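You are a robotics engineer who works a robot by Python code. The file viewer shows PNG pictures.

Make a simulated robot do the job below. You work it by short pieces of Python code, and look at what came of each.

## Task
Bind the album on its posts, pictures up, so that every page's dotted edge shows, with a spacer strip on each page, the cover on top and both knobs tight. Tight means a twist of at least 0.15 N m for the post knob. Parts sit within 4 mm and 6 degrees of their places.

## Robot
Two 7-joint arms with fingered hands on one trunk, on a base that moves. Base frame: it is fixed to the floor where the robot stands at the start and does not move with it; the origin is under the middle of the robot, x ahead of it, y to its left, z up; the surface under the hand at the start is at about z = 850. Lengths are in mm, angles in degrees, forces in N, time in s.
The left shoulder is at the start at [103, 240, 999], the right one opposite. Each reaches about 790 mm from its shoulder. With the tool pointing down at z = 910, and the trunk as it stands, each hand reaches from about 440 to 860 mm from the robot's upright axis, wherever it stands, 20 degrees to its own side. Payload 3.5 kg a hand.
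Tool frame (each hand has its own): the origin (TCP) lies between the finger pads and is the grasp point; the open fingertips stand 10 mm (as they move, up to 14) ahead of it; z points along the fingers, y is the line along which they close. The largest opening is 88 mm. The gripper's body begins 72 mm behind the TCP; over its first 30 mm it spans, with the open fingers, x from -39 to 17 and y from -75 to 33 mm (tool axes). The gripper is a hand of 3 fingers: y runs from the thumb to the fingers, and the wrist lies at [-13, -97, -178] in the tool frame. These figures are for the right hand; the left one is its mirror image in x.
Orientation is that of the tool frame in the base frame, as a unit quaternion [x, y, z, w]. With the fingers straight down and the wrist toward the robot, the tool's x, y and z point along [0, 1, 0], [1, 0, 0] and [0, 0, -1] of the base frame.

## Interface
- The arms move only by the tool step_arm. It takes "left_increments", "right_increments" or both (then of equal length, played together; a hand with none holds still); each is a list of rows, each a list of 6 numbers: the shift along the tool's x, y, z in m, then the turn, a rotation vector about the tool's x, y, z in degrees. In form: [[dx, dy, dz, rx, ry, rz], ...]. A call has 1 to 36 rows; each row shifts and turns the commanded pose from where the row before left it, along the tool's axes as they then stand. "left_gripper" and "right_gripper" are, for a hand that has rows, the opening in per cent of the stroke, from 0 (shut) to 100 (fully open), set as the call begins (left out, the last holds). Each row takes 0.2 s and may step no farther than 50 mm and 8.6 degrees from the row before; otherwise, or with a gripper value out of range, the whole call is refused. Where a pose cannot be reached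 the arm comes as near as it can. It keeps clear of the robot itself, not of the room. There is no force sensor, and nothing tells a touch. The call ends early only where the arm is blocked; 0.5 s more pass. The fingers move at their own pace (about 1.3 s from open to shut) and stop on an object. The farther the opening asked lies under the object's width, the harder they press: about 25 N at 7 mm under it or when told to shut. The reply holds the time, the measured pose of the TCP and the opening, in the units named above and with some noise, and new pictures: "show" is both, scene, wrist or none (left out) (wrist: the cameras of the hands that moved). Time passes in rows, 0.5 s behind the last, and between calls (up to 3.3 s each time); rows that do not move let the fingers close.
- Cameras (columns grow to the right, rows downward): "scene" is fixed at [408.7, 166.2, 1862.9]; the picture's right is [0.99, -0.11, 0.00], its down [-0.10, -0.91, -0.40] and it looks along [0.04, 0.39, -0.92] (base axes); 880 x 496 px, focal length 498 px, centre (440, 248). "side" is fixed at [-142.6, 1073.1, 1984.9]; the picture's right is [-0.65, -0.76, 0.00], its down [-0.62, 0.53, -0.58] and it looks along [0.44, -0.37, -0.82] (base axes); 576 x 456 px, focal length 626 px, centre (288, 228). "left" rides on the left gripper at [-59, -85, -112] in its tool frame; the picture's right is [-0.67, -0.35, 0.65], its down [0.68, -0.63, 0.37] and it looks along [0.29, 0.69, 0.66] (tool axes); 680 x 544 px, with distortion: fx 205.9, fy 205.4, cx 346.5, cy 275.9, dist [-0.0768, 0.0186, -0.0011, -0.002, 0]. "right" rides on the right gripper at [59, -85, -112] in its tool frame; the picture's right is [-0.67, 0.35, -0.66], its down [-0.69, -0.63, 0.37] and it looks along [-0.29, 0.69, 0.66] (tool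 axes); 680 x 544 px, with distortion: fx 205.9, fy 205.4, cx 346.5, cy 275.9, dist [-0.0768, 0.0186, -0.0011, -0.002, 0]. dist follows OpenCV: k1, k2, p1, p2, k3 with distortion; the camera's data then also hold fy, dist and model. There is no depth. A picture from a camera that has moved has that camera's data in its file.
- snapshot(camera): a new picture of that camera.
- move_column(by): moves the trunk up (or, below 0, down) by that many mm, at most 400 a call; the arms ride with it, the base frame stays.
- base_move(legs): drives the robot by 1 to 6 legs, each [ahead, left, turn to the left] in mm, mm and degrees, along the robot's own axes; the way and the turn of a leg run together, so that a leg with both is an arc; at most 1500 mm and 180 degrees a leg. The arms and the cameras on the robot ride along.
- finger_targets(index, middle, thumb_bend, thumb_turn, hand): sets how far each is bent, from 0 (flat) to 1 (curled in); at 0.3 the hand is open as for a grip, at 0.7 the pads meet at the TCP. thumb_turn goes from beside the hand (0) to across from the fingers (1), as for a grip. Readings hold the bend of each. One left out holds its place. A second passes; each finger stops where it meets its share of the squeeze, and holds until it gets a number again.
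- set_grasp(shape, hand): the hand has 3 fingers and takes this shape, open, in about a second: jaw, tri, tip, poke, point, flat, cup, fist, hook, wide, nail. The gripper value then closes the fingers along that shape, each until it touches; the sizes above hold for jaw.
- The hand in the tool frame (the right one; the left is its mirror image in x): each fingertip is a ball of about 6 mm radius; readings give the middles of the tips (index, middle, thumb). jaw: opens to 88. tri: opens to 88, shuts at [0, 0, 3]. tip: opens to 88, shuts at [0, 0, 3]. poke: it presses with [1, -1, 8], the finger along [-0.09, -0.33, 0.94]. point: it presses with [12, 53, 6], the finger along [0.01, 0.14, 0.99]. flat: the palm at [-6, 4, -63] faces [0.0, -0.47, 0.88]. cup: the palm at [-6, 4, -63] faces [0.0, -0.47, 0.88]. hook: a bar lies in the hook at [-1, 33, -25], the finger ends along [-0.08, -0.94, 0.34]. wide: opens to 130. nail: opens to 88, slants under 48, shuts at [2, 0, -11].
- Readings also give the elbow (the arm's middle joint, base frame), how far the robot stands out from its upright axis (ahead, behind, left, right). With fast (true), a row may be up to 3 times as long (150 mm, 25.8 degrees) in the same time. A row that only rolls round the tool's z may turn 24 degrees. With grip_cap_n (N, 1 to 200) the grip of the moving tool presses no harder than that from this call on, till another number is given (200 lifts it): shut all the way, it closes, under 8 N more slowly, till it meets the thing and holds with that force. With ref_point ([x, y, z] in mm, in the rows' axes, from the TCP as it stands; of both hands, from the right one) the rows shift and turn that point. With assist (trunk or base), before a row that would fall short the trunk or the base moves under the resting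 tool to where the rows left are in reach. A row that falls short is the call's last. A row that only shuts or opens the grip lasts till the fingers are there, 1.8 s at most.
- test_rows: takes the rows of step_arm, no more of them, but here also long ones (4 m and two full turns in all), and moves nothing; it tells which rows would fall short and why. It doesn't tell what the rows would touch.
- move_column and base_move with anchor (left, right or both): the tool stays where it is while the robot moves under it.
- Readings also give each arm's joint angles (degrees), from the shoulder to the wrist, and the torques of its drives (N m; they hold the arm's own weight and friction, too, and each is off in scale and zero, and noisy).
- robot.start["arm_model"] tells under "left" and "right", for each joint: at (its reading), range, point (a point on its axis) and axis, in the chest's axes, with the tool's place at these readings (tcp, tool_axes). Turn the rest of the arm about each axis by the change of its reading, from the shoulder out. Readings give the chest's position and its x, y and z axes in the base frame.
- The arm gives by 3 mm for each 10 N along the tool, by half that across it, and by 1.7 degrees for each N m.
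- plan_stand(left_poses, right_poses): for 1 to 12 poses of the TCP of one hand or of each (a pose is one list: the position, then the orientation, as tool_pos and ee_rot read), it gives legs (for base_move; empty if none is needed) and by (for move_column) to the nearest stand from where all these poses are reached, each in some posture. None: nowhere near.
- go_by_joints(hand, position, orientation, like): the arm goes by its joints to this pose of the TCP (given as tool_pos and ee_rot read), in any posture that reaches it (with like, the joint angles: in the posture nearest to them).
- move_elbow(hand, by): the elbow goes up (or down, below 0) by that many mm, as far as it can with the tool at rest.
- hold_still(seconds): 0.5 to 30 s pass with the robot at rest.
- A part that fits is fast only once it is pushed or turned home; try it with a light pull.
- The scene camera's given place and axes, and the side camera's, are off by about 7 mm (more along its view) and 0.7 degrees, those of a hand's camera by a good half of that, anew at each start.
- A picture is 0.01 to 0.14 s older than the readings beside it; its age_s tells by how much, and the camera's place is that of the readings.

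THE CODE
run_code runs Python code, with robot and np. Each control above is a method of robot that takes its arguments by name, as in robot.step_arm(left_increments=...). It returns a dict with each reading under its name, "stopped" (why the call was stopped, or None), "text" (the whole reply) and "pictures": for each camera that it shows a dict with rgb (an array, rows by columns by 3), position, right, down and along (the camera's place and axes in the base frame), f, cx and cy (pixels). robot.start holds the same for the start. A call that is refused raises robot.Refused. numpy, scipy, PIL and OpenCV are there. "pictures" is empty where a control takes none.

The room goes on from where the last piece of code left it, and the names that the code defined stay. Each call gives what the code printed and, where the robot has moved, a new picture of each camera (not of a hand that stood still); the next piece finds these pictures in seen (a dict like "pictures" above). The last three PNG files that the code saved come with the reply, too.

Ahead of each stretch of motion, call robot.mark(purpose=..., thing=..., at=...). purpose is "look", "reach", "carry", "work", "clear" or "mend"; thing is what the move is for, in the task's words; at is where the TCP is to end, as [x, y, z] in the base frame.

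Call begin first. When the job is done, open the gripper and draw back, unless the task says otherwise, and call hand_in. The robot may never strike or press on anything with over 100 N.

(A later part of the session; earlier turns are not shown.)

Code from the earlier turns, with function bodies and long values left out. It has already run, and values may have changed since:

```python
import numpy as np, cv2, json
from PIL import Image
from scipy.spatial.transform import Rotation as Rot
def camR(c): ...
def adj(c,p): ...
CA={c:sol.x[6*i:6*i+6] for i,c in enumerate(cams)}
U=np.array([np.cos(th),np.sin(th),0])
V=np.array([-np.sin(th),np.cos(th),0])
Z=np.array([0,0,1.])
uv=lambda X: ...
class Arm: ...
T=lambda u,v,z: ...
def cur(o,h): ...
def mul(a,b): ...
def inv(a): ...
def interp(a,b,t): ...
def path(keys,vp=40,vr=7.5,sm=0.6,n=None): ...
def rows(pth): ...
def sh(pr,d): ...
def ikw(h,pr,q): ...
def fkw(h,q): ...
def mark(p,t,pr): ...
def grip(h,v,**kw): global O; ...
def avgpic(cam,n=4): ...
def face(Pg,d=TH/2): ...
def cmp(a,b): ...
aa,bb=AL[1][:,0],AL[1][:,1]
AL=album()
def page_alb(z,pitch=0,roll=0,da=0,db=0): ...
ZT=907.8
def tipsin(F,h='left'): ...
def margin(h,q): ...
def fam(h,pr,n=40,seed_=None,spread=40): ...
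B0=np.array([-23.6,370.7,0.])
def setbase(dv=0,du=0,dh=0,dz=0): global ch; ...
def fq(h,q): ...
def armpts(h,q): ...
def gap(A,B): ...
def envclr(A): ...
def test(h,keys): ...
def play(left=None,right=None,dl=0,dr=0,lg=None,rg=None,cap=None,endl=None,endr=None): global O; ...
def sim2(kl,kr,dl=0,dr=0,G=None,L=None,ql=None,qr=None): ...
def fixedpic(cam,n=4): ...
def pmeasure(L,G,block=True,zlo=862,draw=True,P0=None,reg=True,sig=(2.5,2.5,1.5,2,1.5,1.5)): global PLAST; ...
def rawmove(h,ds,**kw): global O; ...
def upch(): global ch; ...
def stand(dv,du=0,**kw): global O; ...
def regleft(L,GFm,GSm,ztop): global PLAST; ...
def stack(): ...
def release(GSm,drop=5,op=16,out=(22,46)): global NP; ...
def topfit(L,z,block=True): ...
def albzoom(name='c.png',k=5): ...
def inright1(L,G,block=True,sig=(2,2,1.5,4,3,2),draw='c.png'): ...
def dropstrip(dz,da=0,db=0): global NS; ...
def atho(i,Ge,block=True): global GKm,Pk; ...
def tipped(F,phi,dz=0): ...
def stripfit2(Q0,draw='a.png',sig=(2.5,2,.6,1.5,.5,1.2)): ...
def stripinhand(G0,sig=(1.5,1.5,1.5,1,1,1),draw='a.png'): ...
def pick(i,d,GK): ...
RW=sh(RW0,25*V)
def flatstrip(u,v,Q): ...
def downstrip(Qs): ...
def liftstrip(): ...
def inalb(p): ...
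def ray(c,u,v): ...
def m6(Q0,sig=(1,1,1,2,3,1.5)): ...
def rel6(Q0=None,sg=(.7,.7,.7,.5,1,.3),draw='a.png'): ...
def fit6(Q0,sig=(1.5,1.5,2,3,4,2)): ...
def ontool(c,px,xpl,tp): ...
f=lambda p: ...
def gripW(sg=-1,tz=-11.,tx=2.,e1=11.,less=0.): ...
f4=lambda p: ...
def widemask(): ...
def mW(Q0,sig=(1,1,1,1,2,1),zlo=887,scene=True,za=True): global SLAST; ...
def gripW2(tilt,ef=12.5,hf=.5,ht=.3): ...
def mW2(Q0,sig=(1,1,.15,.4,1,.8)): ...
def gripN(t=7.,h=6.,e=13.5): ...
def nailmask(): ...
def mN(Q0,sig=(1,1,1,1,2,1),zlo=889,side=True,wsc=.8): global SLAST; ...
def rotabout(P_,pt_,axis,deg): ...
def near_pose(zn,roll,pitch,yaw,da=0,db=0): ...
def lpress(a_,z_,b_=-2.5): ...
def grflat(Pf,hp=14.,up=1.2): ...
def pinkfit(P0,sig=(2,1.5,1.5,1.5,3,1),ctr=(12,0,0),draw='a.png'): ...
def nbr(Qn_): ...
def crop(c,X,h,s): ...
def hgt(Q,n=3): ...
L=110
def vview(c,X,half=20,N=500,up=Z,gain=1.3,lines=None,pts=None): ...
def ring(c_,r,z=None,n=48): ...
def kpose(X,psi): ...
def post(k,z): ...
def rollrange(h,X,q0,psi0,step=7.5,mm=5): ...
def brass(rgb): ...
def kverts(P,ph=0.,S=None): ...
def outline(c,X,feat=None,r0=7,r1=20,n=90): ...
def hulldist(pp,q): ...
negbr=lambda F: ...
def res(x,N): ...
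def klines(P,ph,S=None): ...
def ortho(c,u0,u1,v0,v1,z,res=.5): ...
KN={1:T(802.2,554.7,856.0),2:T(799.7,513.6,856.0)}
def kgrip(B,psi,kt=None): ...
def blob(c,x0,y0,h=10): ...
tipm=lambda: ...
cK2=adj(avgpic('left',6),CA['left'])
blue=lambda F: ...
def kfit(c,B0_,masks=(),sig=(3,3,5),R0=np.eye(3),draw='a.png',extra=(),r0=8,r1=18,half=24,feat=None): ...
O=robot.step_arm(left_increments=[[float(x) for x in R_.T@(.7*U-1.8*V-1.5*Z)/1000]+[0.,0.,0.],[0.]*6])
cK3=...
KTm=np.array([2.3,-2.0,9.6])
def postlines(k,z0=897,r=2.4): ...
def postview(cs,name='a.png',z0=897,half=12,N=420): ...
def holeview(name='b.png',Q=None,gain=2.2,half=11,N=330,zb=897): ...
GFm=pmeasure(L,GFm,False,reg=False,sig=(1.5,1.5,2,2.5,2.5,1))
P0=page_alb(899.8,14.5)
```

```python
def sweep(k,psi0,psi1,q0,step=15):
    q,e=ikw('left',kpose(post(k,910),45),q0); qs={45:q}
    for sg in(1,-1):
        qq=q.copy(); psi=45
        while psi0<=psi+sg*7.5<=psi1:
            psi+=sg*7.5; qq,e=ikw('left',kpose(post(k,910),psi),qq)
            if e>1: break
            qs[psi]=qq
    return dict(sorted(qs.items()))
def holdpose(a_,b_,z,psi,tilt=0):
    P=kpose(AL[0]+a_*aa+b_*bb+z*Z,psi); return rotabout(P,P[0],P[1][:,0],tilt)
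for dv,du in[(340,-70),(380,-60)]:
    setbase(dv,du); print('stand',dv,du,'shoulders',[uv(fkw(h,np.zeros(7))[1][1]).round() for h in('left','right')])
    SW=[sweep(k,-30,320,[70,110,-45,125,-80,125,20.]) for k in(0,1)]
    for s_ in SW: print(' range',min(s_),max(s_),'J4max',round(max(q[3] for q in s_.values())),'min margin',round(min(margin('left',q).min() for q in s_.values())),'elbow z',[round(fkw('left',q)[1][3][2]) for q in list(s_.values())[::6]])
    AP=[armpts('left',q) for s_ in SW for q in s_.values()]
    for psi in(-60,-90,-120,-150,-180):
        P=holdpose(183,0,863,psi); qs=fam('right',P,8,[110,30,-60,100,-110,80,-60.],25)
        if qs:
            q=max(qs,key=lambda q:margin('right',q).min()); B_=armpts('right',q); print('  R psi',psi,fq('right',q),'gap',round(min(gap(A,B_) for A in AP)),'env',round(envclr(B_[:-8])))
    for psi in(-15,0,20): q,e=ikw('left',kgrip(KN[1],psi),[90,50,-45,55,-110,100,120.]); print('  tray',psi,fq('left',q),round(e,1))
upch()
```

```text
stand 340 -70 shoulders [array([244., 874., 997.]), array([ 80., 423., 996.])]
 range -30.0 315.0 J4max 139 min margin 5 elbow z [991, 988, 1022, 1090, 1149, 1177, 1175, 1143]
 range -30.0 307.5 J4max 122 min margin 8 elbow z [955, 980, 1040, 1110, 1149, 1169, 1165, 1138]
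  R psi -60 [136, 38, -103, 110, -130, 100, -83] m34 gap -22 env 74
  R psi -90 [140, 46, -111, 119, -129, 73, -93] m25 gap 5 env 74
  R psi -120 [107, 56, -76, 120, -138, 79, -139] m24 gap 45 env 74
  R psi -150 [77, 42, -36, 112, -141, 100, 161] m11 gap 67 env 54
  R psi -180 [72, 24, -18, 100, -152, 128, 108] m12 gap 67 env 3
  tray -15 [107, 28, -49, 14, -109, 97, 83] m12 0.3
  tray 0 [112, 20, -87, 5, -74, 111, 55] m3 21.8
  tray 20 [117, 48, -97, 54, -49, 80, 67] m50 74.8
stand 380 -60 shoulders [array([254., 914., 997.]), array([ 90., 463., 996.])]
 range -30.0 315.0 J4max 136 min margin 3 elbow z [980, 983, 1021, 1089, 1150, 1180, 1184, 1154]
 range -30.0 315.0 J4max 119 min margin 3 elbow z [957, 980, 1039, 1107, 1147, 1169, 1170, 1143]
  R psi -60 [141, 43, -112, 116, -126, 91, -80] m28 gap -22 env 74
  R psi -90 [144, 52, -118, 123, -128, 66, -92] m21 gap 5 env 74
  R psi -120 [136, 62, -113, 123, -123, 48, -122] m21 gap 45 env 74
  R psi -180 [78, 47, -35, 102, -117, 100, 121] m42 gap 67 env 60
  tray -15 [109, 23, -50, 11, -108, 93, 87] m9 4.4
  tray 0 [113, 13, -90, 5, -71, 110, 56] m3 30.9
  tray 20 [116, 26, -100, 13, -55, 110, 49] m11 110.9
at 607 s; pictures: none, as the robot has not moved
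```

```python
for dv in(220,260,300,330):
  for du in(-50,-80,-110):
    setbase(dv,du)
    rr=[rollrange('left',post(k,910),[70,110,-45,125,-80,125,20.],45,mm=6) for k in(0,1)]
    tr=[(psi,)+tuple(ikw('left',kgrip(KN[1],psi),[90,50,-45,55,-110,100,120.])) for psi in(-25,-40)]
    print(dv,du,[(r[-1][0],r[1][0]) if r else None for r in rr],[(t[0],fq('left',t[1]),round(t[2])) for t in tr])
upch()
```

```text
220 -50 [(-37.5, 187.5), (-45.0, 292.5)] [(-25, '[84, 57, -40, 66, -109, 92, 112] m55', 0), (-40, '[81, 60, -39, 75, -116, 85, 135] m37', 0)]
220 -80 [(-45.0, 202.5), (-52.5, 90.0)] [(-25, '[90, 53, -43, 52, -109, 94, 104] m50', 0), (-40, '[85, 56, -40, 64, -115, 86, 128] m44', 0)]
220 -110 [(-45.0, 225.0), (-60.0, 67.5)] [(-25, '[98, 45, -46, 30, -109, 97, 90] m28', 0), (-40, '[90, 51, -42, 49, -115, 87, 119] m47', 0)]
260 -50 [(-30.0, 202.5), (-45.0, 300.0)] [(-25, '[88, 52, -42, 62, -112, 91, 115] m52', 0), (-40, '[85, 55, -41, 72, -118, 84, 138] m34', 0)]
260 -80 [(-37.5, 217.5), (-45.0, 292.5)] [(-25, '[93, 47, -44, 48, -111, 92, 105] m46', 0), (-40, '[89, 51, -42, 60, -117, 85, 130] m42', 0)]
260 -110 [(-37.5, 247.5), (-52.5, 75.0)] [(-25, '[103, 37, -47, 18, -110, 95, 88] m16', 0), (-40, '[94, 46, -43, 44, -116, 85, 120] m42', 0)]
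300 -50 [(-30.0, 217.5), (-37.5, 307.5)] [(-25, '[91, 46, -44, 57, -113, 89, 116] m51', 0), (-40, '[88, 49, -44, 67, -121, 83, 140] m32', 0)]
300 -80 [(-30.0, 240.0), (-45.0, 300.0)] [(-25, '[97, 41, -45, 41, -112, 91, 106] m39', 0), (-40, '[92, 45, -44, 55, -119, 84, 132] m40', 0)]
300 -110 [(-37.5, 300.0), (-52.5, 82.5)] [(-25, '[106, 33, -51, 14, -106, 91, 91] m12', 7), (-40, '[98, 39, -44, 36, -117, 84, 120] m34', 0)]
330 -50 [(-22.5, 232.5), (-37.5, 307.5)] [(-25, '[94, 42, -45, 53, -114, 88, 117] m50', 0), (-40, '[91, 45, -45, 63, -122, 83, 141] m31', 0)]
330 -80 [(-30.0, 255.0), (-45.0, 300.0)] [(-25, '[100, 36, -46, 33, -113, 90, 104] m31', 0), (-40, '[95, 40, -45, 49, -120, 82, 132] m40', 0)]
330 -110 [(-37.5, 307.5), (-52.5, 75.0)] [(-25, '[111, 24, -68, 5, -88, 90, 85] m3', 15), (-40, '[102, 33, -45, 26, -117, 82, 118] m24', 0)]
at 607 s; pictures: none, as the robot has not moved
```

```python
DV,DU=300,-60
x_,y_,hd=O['robot x, y, heading']; now=uv(np.array([x_,y_,0])-B0); shift=(DV-now[1])*V+(DU-now[0])*U; print(now,uv(shift))
HOLD=holdpose(183,0,863,-120); hov=sh(HOLD,72*Z-shift)
a=cur(O,'right')
kr=[(sh(a,20*aa-1*Z),9,5),(sh(a,40*aa-1*Z),9,5),(sh(a,88*aa+42*Z),30,6),(sh(interp(sh(a,88*aa+42*Z),hov,.55),45*Z),45,8),(hov,45,8)]
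ql,qr=sim2([cur(O,'left')],kr); test('right',kr)
pp=path([a]+kr); q=np.array(O['right_joint angles'])
for p_ in pp[::2]:
    q,e=ikw('right',p_,q); A=armpts('right',q); print(uv(p_[0]).round(),fq('right',q),round(envclr(A)))
# the anchored left arm during the base step
q=np.array(O['left_joint angles']); LWn=cur(O,'left')
for t in np.linspace(0,1,7):
    setbase(now[1]+(DV-now[1])*t,DU*t); q,e=ikw('left',LWn,q); print(fq('left',q),round(e,1),round(gap(armpts('left',q),armpts('right',qr))))
upch()
```

```text
[ 1.61 41.07  0.  ] [-61.61 258.93   0.  ]
gap [100, 102, 104, 107, 110, 113, 121, 132, 147, 164, 181, 192, 203, 215, 227, 239, 253, 266, 269, 265, 262, 261, 262, 265, 270, 273]
err 0 margins 23 25 J4min 85 [38, 123, -37, 85, -52, 102, 40] m24 [132, 55, -88, 119, -120, 72, -131] m25
right every row is in reach
[568. 579. 927.] [120, 4, -69, 91, -125, 70, 4] m27 66
[564. 567. 927.] [119, 6, -69, 94, -125, 70, 5] m29 65
[559. 550. 926.] [118, 9, -69, 99, -126, 71, 6] m32 65
[549. 521. 945.] [118, 15, -67, 106, -124, 73, 6] m38 84
[544. 483. 971.] [120, 23, -65, 110, -118, 75, -3] m34 111
[551. 449. 977.] [123, 29, -66, 109, -110, 77, -25] m35 117
[559. 416. 983.] [126, 34, -69, 108, -105, 80, -46] m36 123
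[567. 383. 989.] [130, 38, -72, 107, -103, 82, -67] m37 129
[574. 351. 993.] [132, 42, -75, 106, -103, 84, -85] m38 129
[581. 318. 980.] [133, 45, -78, 109, -106, 83, -100] m35 106
[589. 285. 963.] [133, 48, -82, 112, -110, 80, -112] m32 83
[596. 252. 947.] [133, 52, -86, 116, -116, 76, -124] m28 60
[602. 229. 935.] [132, 55, -88, 119, -120, 72, -131] m25 42
[37, 122, -37, 84, -53, 103, 40] m25 0.0 273
[37, 116, -28, 88, -58, 100, 52] m31 0.0 273
[41, 105, -18, 90, -71, 102, 65] m42 0.1 272
[51, 95, -18, 91, -83, 106, 75] m52 0.2 269
[61, 87, -23, 91, -90, 107, 82] m53 0.1 266
[69, 80, -27, 90, -95, 108, 87] m54 0.1 246
[75, 73, -31, 87, -100, 107, 91] m57 0.1 215
at 607 s; pictures: scene, side
```

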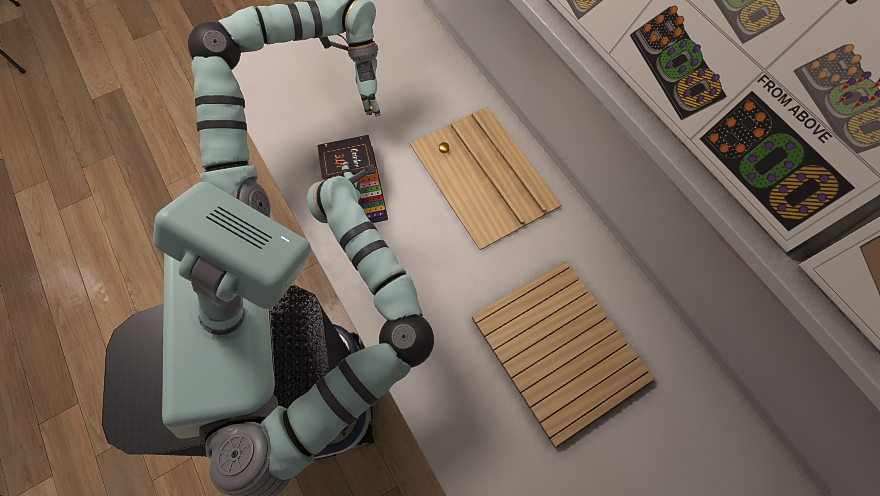

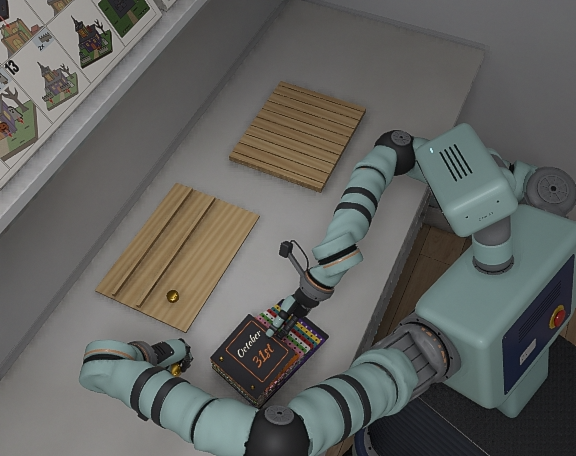

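```python
HOLD=holdpose(183,0,863,-120); hov=sh(HOLD,85*Z+12*aa)
a=cur(O,'right')
kr=[(sh(a,20*aa-1*Z),9,5),(sh(a,40*aa-1*Z),9,5),(sh(a,85*aa+42*Z),30,6),(hov,45,8.3)]
ql,qr=sim2([cur(O,'left')],kr); test('right',kr)
pp=path([a]+kr); q=np.array(O['right_joint angles'])
for p_ in pp[::2]+[pp[-1]]:
    q,e=ikw('right',p_,q); A=armpts('right',q); print(inalb(p_[0]),fq('right',q),round(envclr(A)))
q=np.array(O['left_joint angles'])
for t in np.linspace(0,1,7):
    setbase(now[1]+(DV-now[1])*t,DU*t); q,e=ikw('left',LWn,q); qr,e2=ikw('right',hov,qr); print(fq('left',q),fq('right',qr),round(e,1),round(e2,1),round(gap(armpts('left',q),armpts('right',qr))))
upch()
```

```text
gap [100, 102, 104, 107, 110, 113, 121, 132, 140, 144, 147, 149, 150, 150, 150, 148, 146, 141, 127, 113, 100, 87, 76, 67, 61]
err 0 margins 23 18 J4min 85 [38, 123, -37, 85, -52, 102, 40] m24 [152, 15, -85, 99, -113, 78, -110] m18
right every row is in reach
[86.9, -1.8, 927.2] [120, 4, -69, 91, -125, 70, 4] m27 66
[99.1, -1.8, 926.6] [119, 6, -69, 94, -125, 70, 5] m29 65
[116.6, -1.8, 926.2] [118, 9, -69, 99, -126, 71, 6] m32 65
[144.5, -1.8, 943.1] [118, 14, -67, 105, -124, 73, 6] m37 82
[172.3, -1.7, 967.7] [120, 20, -65, 108, -119, 75, -1] m36 108
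[175.8, -1.5, 965.7] [125, 21, -68, 105, -113, 76, -19] m39 106
[178.6, -1.3, 963.0] [129, 21, -71, 103, -110, 78, -36] m41 103
[181.5, -1.0, 960.4] [134, 20, -74, 100, -108, 79, -52] m36 100
[184.4, -0.8, 957.7] [139, 19, -76, 98, -107, 80, -67] m31 98
[187.3, -0.6, 955.1] [143, 18, -79, 97, -108, 81, -81] m27 95
[190.1, -0.4, 952.5] [147, 16, -82, 97, -109, 80, -93] m23 93
[193.0, -0.2, 949.8] [150, 15, -84, 98, -111, 79, -103] m20 90
[195.0, 0.0, 948.0] [153, 15, -85, 99, -113, 78, -110] m17 88
[195.0, 0.0, 948.0] [153, 15, -85, 99, -113, 78, -110] m17 88
[37, 122, -37, 84, -53, 103, 40] m25 [152, 14, -86, 98, -113, 78, -110] m18 0.0 0.1 62
[37, 116, -28, 88, -58, 100, 52] m31 [149, 21, -87, 105, -115, 76, -111] m21 0.0 0.0 90
[41, 105, -18, 90, -71, 102, 65] m42 [147, 29, -89, 110, -116, 74, -112] m23 0.1 0.0 122
[51, 95, -18, 91, -83, 106, 75] m52 [145, 36, -90, 114, -116, 72, -115] m25 0.2 0.0 156
[61, 87, -23, 91, -90, 107, 82] m53 [143, 43, -92, 117, -116, 70, -119] m27 0.1 0.0 193
[69, 80, -27, 90, -95, 108, 87] m54 [141, 50, -94, 118, -115, 68, -124] m26 0.1 0.0 222
[75, 73, -31, 87, -100, 107, 91] m57 [139, 57, -95, 119, -114, 65, -131] m25 0.1 0.1 222
at 607 s; pictures: scene, side
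```

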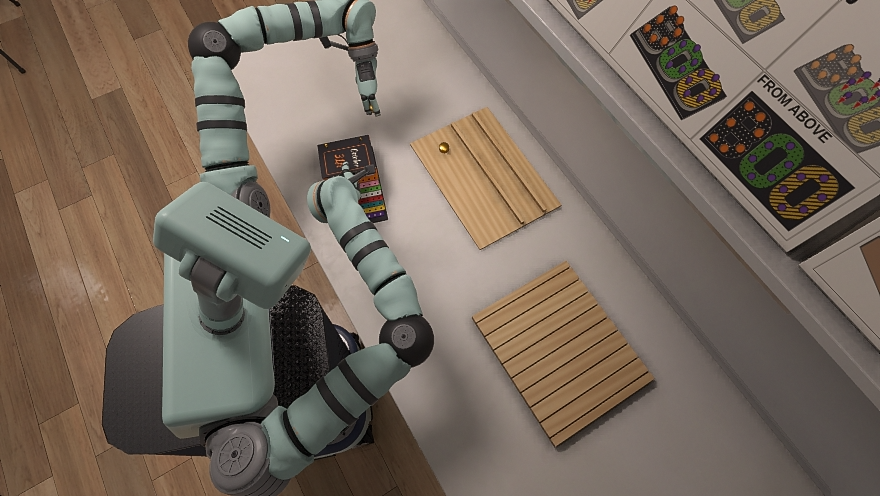

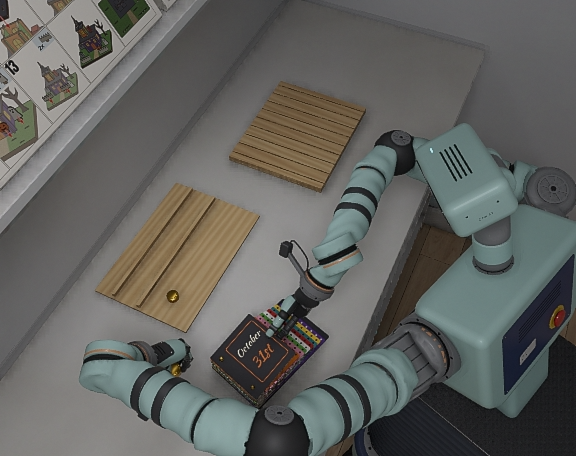

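```python
play(right=kr)
P0=page_alb(897,0)
_=pmeasure(L,GFm,False,reg=False,P0=P0,sig=(1,1,2,1.5,2,.7)); COV=face(PLAST['P']); holeview(gain=1.6)
```

```text
t=612.2 right rows 24/24 err [0.3 0.2 1.2] [ 0.1 -0.1 -0.2] open 11.5 q [153, 15, -85, 99, -113, 79, -110]
  search [279, 278, 278, 276, 274] [ 0.3  0.7 -0.7 -0.1  0.3  0. ]
  page 0:26/-0.00 1:26/+0.06 2:28/-0.10 3:28/-0.02 4:11/-0.71 5:6/-0.47 8:28/+0.69
  page 1:18/+0.09 2:28/-0.08 4:14/-0.59 5:15/+0.43 6:26/-0.03 9:5/+0.11
  page 0:26/+0.43 3:28/+0.37 4:16/-0.21 5:16/-0.67 7:23/+0.03 8:23/+0.21
 near [  0.51  -0.07 896.58]  far [  0.63  -0.07 896.84] pitch -0.0 roll -0.2
  pos [206.1   0.8  51.1] z_tool [ 0. -0. -1.] y_tool [-0.5   0.86 -0.01]
at 612 s; pictures: scene, right, side, a.png, b.png
```

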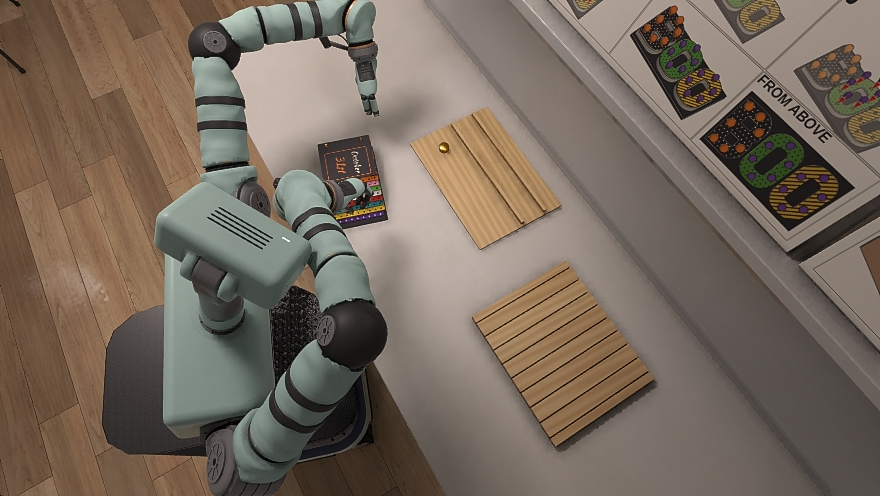

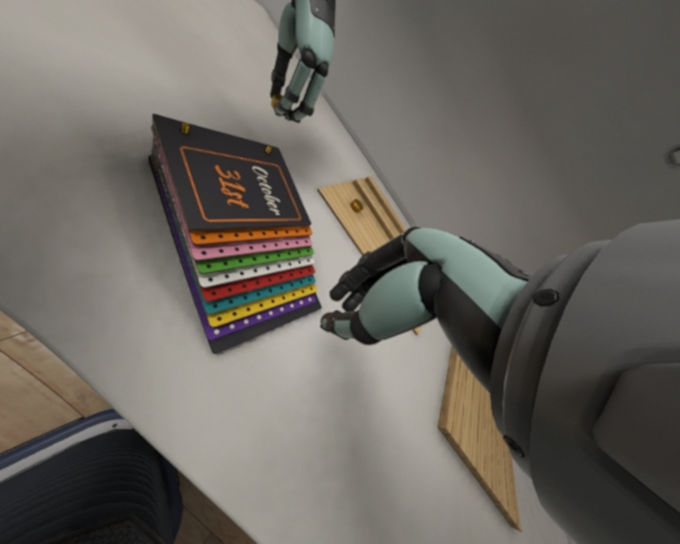

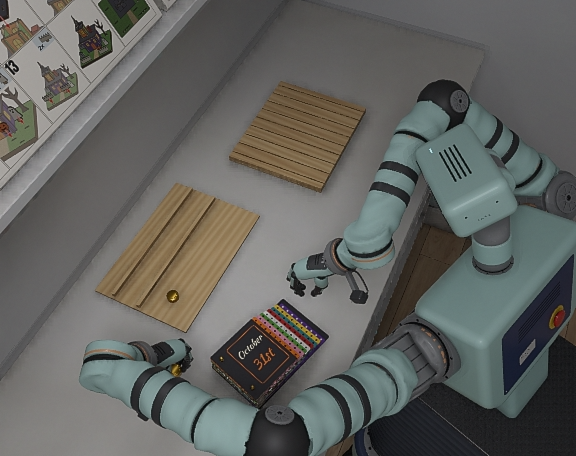

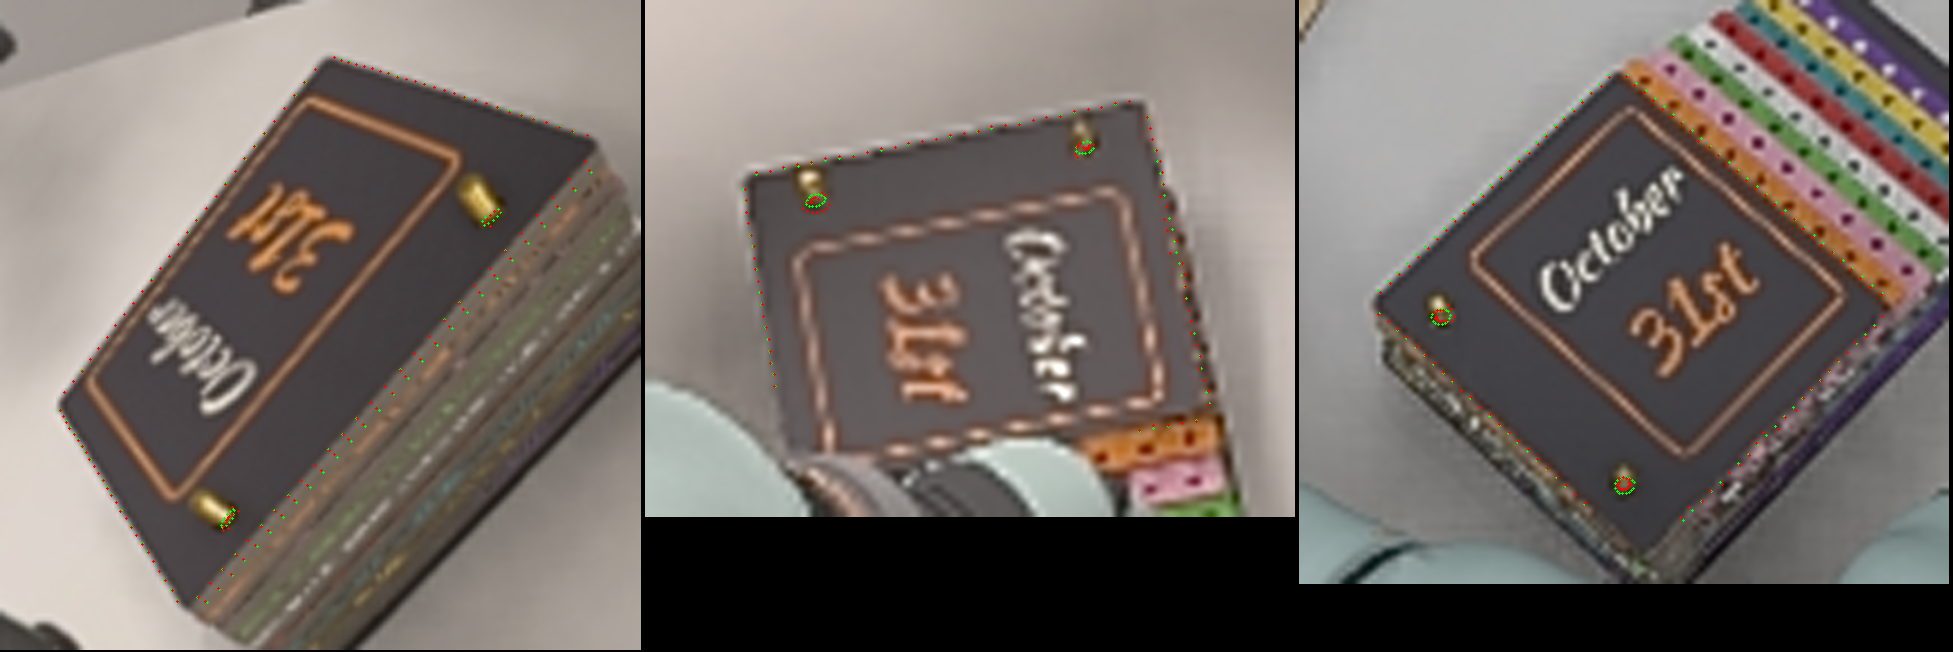

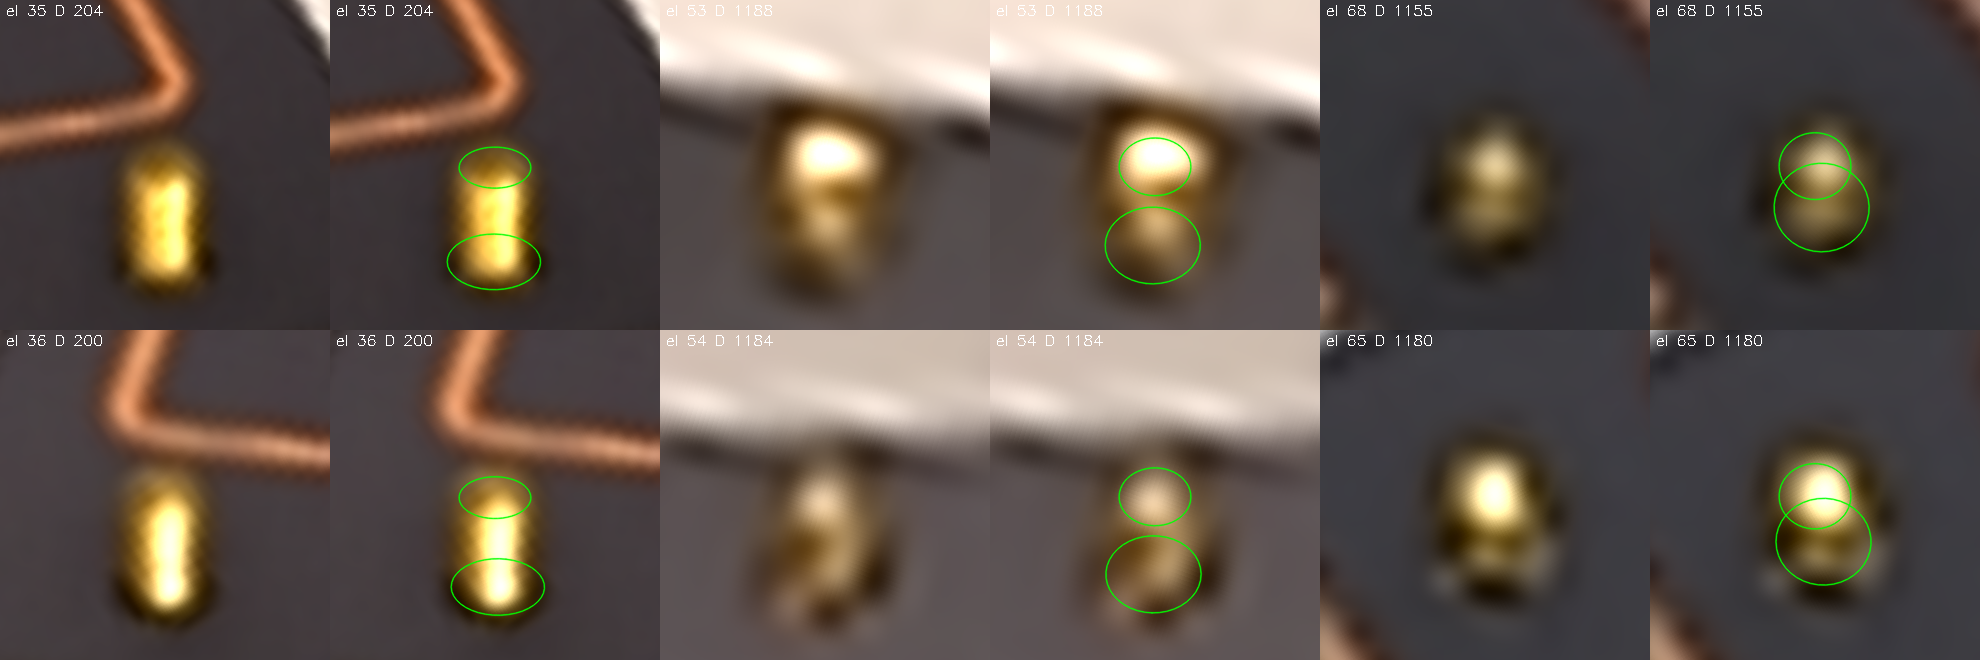

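```python
mark('carry','knob',kgrip(post(1,902),-30,KTm))
l0,r0=cur(O,'left'),cur(O,'right')
stand(DV,DU,anchor='both')
print(cmp(l0,cur(O,'left')),cmp(r0,cur(O,'right'))); print(O['text'])
```

```text
t=618.3 None base [-64.8 299.2   0. ] 5.4 fk check [[-3.0, 2.0, -4.0], [-0.0, -4.0, -3.0]]
(array([ 0.21,  2.04, -1.19]), array([-0.11, -0.12, -0.  ])) (array([-0.88,  0.84,  0.3 ]), array([-0.05,  0.15,  0.26]))
t: 618.3
left_tool_pos: [330.6, 933.7, 917.1]
left_ee_rot: [0.998, 0.06, 0.022, 0.001]
left_opening: 13.6
left_shape: jaw
left_bend: [0.66, 0.64, 0.61, 1.0]
left_fingertips: [[-4.2, 10.6, 2.8], [9.4, 11.3, 3.8], [-0.7, -15.7, 1.2]]
left_joint angles: [76.9, 74.7, -31.6, 88.9, -97.9, 106.9, 92.2]
left_joint torques: [10.77, 8.15, 6.27, 0.62, 0.26, -0.02, 0.06]
left_elbow: [66.6, 1115.2, 996.3]
right_tool_pos: [286.3, 658.4, 948.9]
right_ee_rot: [0.448, 0.894, 0.0, -0.001]
right_opening: 11.5
right_shape: jaw
right_bend: [0.66, 0.65, 0.65, 1.0]
right_fingertips: [[5.0, 11.3, 2.7], [-9.0, 11.9, 3.0], [0.3, -12.1, 3.3]]
right_joint angles: [139.5, 57.8, -93.8, 119.4, -113.0, 67.2, -131.8]
right_joint torques: [14.44, 3.66, 3.06, -1.58, -0.19, -0.32, 0.0]
right_elbow: [183.8, 305.8, 1183.0]
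trunk travel left (down, up): [-95.0, 359.0]
robot x, y, heading: [-208.8, 614.5, 5.4]
stands out: [614.0, 265.0, 548.0, 405.0]
chest position: [-131.7, 622.1, 1003.1]
chest axes: [[0.9379, 0.0845, -0.3364], [-0.0901, 0.9959, -0.0011], [0.335, 0.0313, 0.9417]]
at 618 s; pictures: scene, side
```

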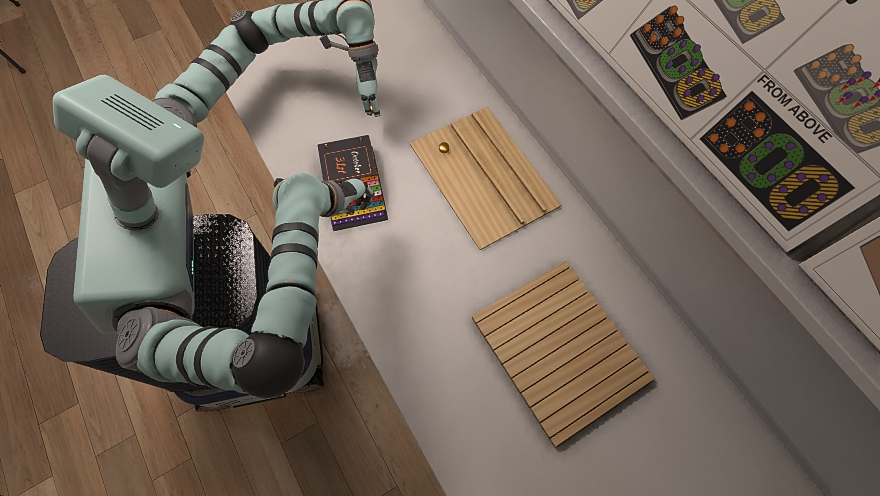

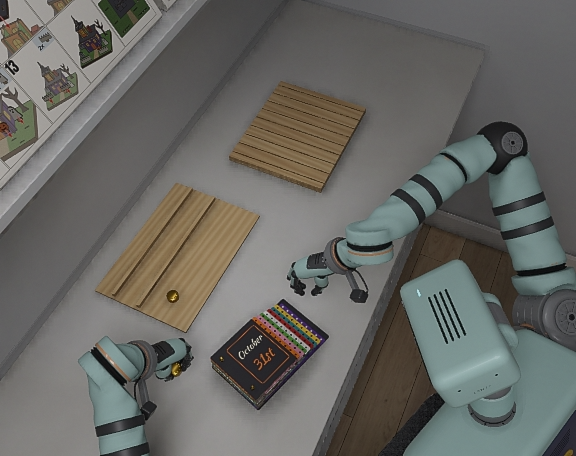

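```python
tp=cur(O,'left'); cL=adj(avgpic('left',8),CA['left']); cR=adj(avgpic('right',8),CA['right']); cS=fixedpic('scene'); cD=fixedpic('side')
Bk=tp[0]+tp[1]@KTm; Rk=np.eye(3)
Image.fromarray(np.vstack([np.hstack([vview(c,Bk+6*Z,24,480,gain=1.2,lines=klines((Bk,Rk),0) if j else None) for c in(cL,cR,cS,cD)]) for j in(0,1)])).save('a.png')
def rollrows(P,pt,deg,dz=0,step=8.4):
    n=int(np.ceil(abs(deg)/step)); return [sh(rotabout(P,pt,-Z,deg*j/n),dz*j/n*Z) for j in range(n+1)]
g=kgrip(post(1,ZT+8),-35,KTm)
pp=path([tp,sh(interp(tp,g,.5),10*Z),g]); r=robot.test_rows(left_increments=rows(pp)); print(r['text'][:300])
pp2=pp[::3]+rollrows(g,post(1,900),330,step=15); r=robot.test_rows(left_increments=rows(pp2)); print(len(pp2),r['text'][:600])
```

```text
every row is in reach
left fingertips at the last pose, as now bent (base frame): [[305.0, 841.0, 922.0], [317.0, 850.0, 922.0], [290.0, 865.0, 924.0]]
26 every row is in reach
left fingertips at the last pose, as now bent (base frame): [[311.0, 845.0, 923.0], [317.0, 859.0, 922.0], [287.0, 858.0, 923.0]]
at 618 s; pictures: scene, side, a.png
```

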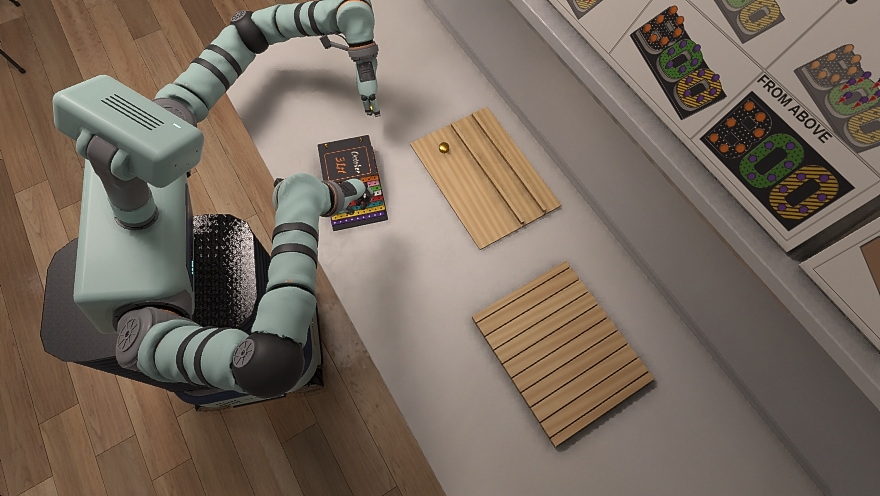

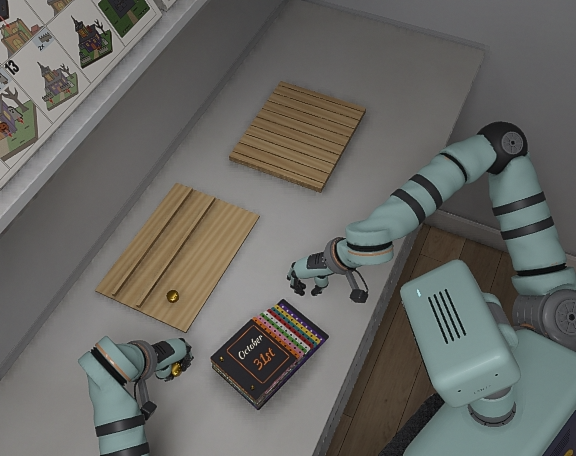

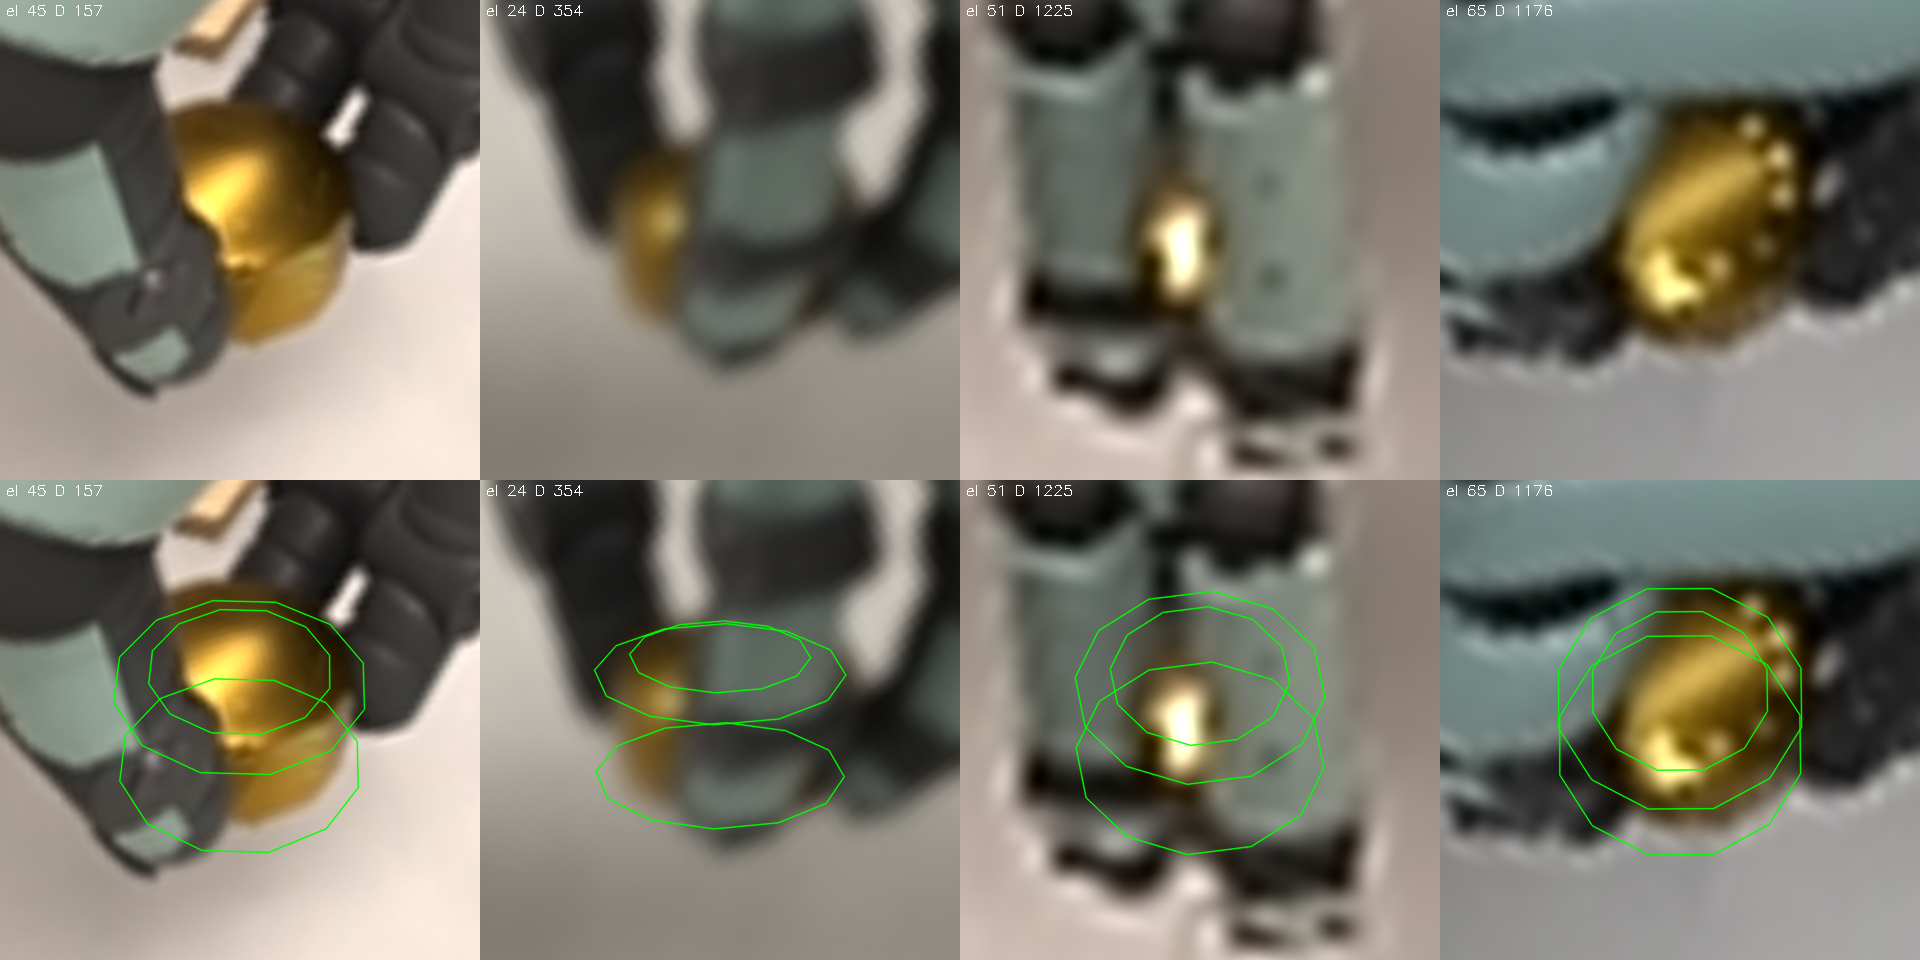

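```python
CT=mul(inv((cL['position'],camR(cL))),tp)   # tool in the camera's frame
def toolof(c): return mul((c['position'],camR(c)),CT)
def tview(c,X,half=18,N=720,gain=1.2,**k):
    t=toolof(c); return vview(c,t[0]+t[1]@np.array(X),half,N,up=-t[1][:,2],gain=gain,**k)
Xk=[2.5,-1.5,2.5]
ims=[tview(c,Xk,18,640,gain=g) for c,g in((cK2,1.7),(cK3,1.7),(cL,1.3))]
for im in ims:
    for k in range(0,640,64): im[k,::6]=(0,255,255); im[::6,k]=(0,255,255)
Image.fromarray(np.hstack(ims)).save('a.png')
```

```text
at 618 s; pictures: a.png
```

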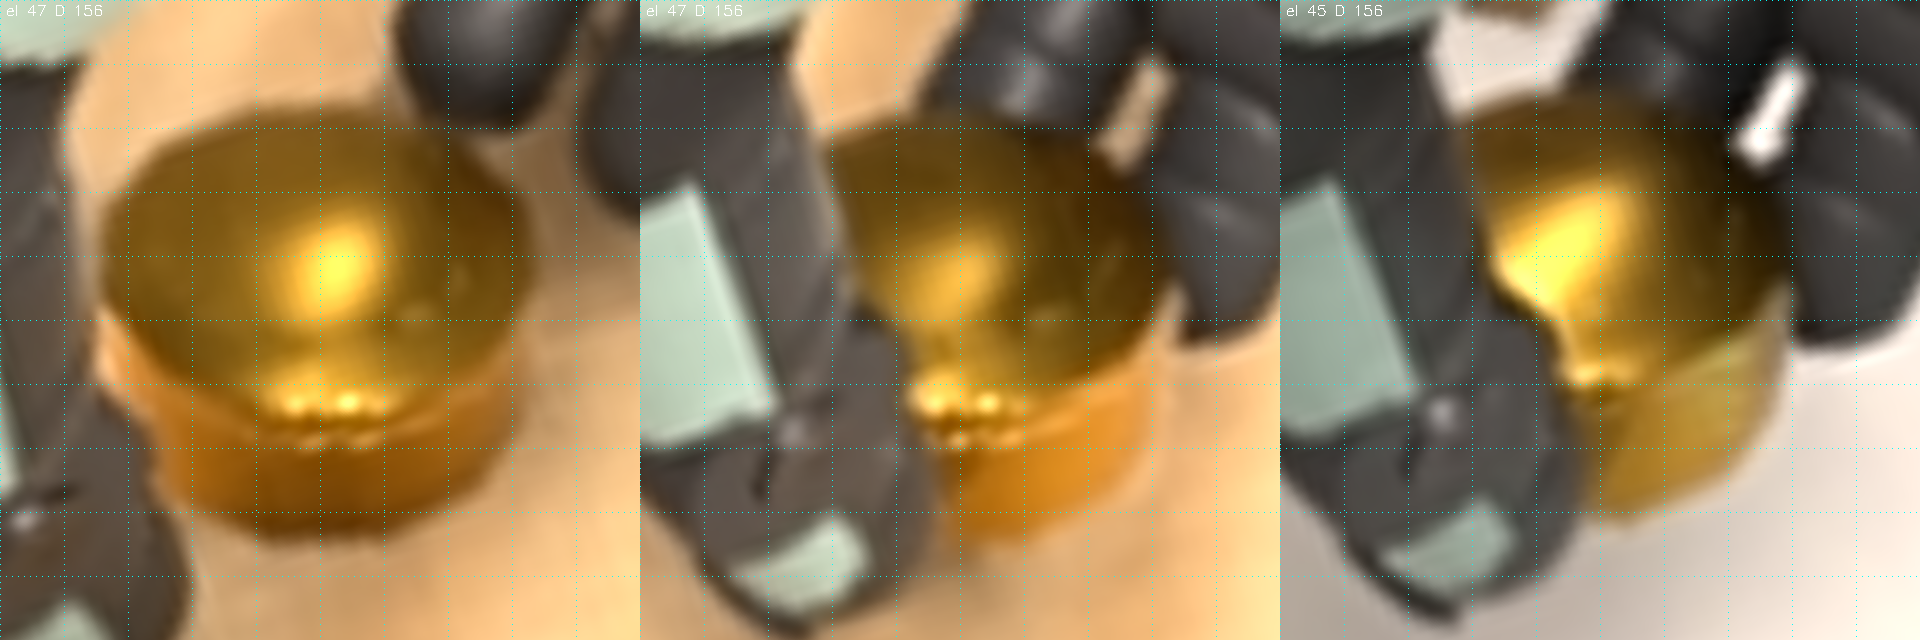

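```python
t2=toolof(cK2); Bref=t2[1].T@(T(771.69,419.63,852.54)-t2[0]); cam=t2[1].T@(cK2['position']-t2[0]); print(Bref,cam)
w=(Bref-[0,0,6])-cam; w/=np.linalg.norm(w); rt=np.cross(w,[0,0,-1.]); rt/=np.linalg.norm(rt); dn=np.cross(w,rt)
Cn=(Bref-[0,0,6])-1.4*rt-.9*dn
for t in(0,-1.5,-3,-4.5): print(t,(Cn+t*w+[0,0,6]).round(2))
axk=Rot.from_rotvec(np.radians(2.5)*rt).apply([0,0,-1.]); print('knob up axis in tool',axk, 'away from camera?',axk[:2]@w[:2])
ln=lambda a_,z:[AL[0]+a_*aa+b_*bb+z*Z for b_ in np.linspace(-62,62,20)]
Image.fromarray(vview(cR,AL[0]+165*aa+862*Z,75,900,lines=[ln(168,862.3),ln(178,857),ln(190,854)],gain=1.4)).save('a.png')
```

```text
[ 4.64  0.87 11.26] [ -63.82  -85.8  -111.36]
0 [ 6.14  0.52 10.64]
-1.5 [ 5.5  -0.29  9.55]
-3 [ 4.86 -1.1   8.46]
-4.5 [ 4.22 -1.91  7.37]
knob up axis in tool [-0.03 -0.03 -1.  ] away from camera? -0.02999391750039937
at 618 s; pictures: a.png
```

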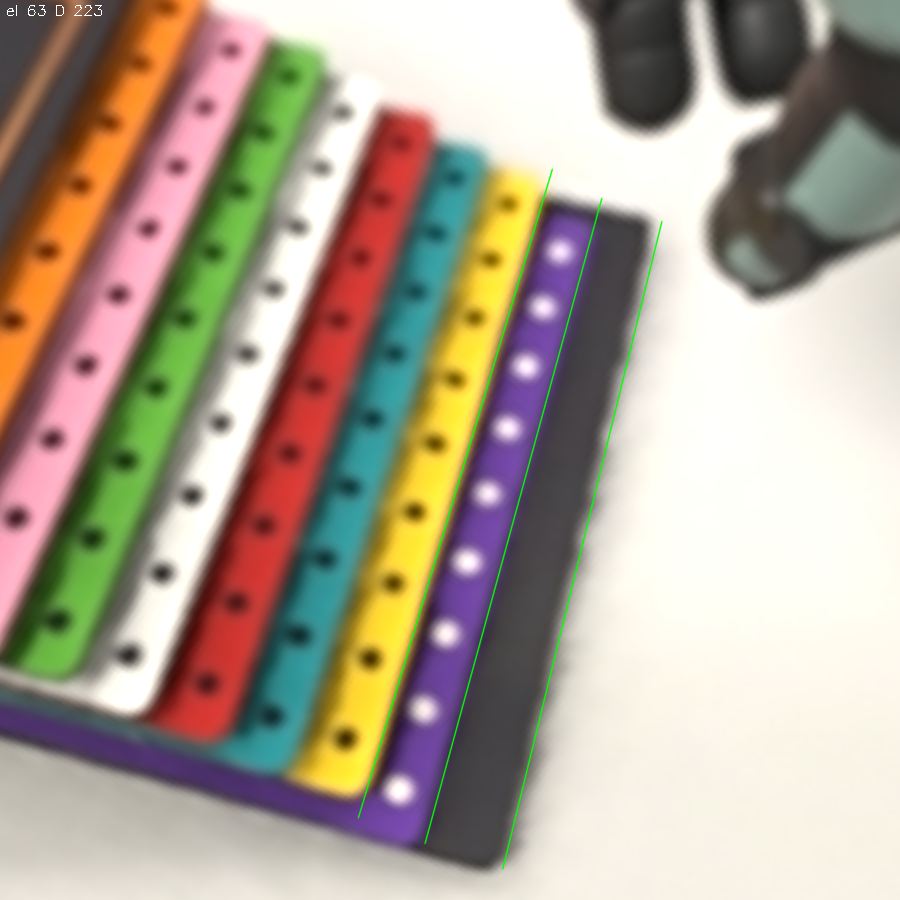

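```python
CTs={}
for h in('left','right'):
    c=adj(robot.start['pictures'][h],CA[h]); CTs[h]=mul(inv((c['position'],camR(c))),cur(robot.start,h)); print(h,CTs[h][0])
print(CT[0]); CT=CTs['left']; print('snapshot vs reading',cmp(tp,toolof(cL)))
t2=toolof(cK2); Bref=t2[1].T@(T(771.69,419.63,852.54)-t2[0]); cam=t2[1].T@(cK2['position']-t2[0]); print(uv(t2[0]),Bref,cam)
w=(Bref-[0,0,6])-cam; w/=np.linalg.norm(w); rt=np.cross(w,[0,0,-1.]); rt/=np.linalg.norm(rt); dn=np.cross(w,rt)
Cn=(Bref-[0,0,6])-1.4*rt-.9*dn
for t in(0,-1.5,-3,-4.5): print(t,(Cn+t*w+[0,0,6]).round(2))
```

```text
left [ -1.75  30.49 149.81]
right [ -6.87  23.05 149.08]
[ -0.61  30.23 151.4 ]
snapshot vs reading (array([ 0.49, -0.85, -1.72]), array([0.  , 0.23, 0.16]))
[768.6  422.83 865.53] [ 4.1   1.72 12.99] [ -64.11  -84.78 -109.9 ]
0 [ 5.6   1.36 12.38]
-1.5 [ 4.96  0.56 11.29]
-3 [ 4.33 -0.25 10.19]
-4.5 [ 3.69 -1.06  9.1 ]
at 618 s; pictures: none, as the robot has not moved
```

```python
CT=(np.mean([CTs['left'][0],[-.8,31.17,150.72],[-.61,30.23,151.4]],0),CTs['left'][1])
KTm=np.array([3.6,-1.2,8.8]); KAX=np.array([.028,.028,-1.]); KAX/=np.linalg.norm(KAX)
def kgoal(B,psi,kt,ax):
    R=kpose(B,psi)[1]; R=Rot.align_vectors([Z],[R@ax])[0].as_matrix()@R; return B-R@kt,R
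g=kgoal(post(1,ZT+6),-35,KTm,KAX); a=cur(O,'left')
kl=[(sh(interp(a,g,.55),12*Z),25,6),(sh(g,6*Z),20,6),(g,8,4)]
H0=holdpose(180,0,864,-120); HOLD=rotabout(H0,H0[0],bb,12)
tipsR=[inalb(HOLD[0]+HOLD[1]@np.array(t)) for t in([5,5,3],[-9,5,3],[0,-6,2.5])]; print(tipsR,inalb(HOLD[0]+HOLD[1]@np.array([0,0,-100])))
kr=[(sh(HOLD,22*Z),25,6),(sh(HOLD,4*Z),10,4)]
ql,qr=sim2(kl,kr); test('left',kl); test('right',kr+[sh(HOLD,-5*Z)])
print('knob bottom along the way',[inalb(p_[0]+p_[1]@KTm) for p_ in path([a]+kl)])
B_=armpts('right',qr); q=ql; gs_=[]
for p_ in rollrows(sh(g,-12*Z),post(1,900),330,step=15): q,e=ikw('left',p_,q); gs_.append(round(gap(armpts('left',q),B_)))
print(gs_,fq('left',q))
```

```text
[[172.7, 1.8, 862.5], [184.6, 8.8, 860.0], [182.4, -5.2, 860.9]] [200.8, -0.0, 961.8]
gap [220, 212, 199, 188, 178, 166, 155, 146, 144]
err 0 margins 15 19 J4min 89 [70, 75, -23, 117, -114, 90, 157] m15 [124, 57, -95, 125, -136, 55, -109] m19
left every row is in reach
right every row is in reach
knob bottom along the way [[-74.2, 82.3, 908.5], [-68.7, 79.2, 910.5], [-57.1, 72.6, 914.8], [-45.0, 65.8, 919.1], [-32.3, 58.5, 922.2], [-20.2, 51.6, 922.0], [-7.9, 44.5, 920.4], [-1.0, 40.6, 916.9], [0.0, 40.0, 913.8]]
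[141, 143, 144, 146, 147, 148, 149, 150, 150, 148, 138, 125, 112, 101, 94, 92, 82, 70, 69, 79, 93, 108, 131] [130, 89, -100, 128, -117, 61, -146] m16
at 618 s; pictures: scene, side
```

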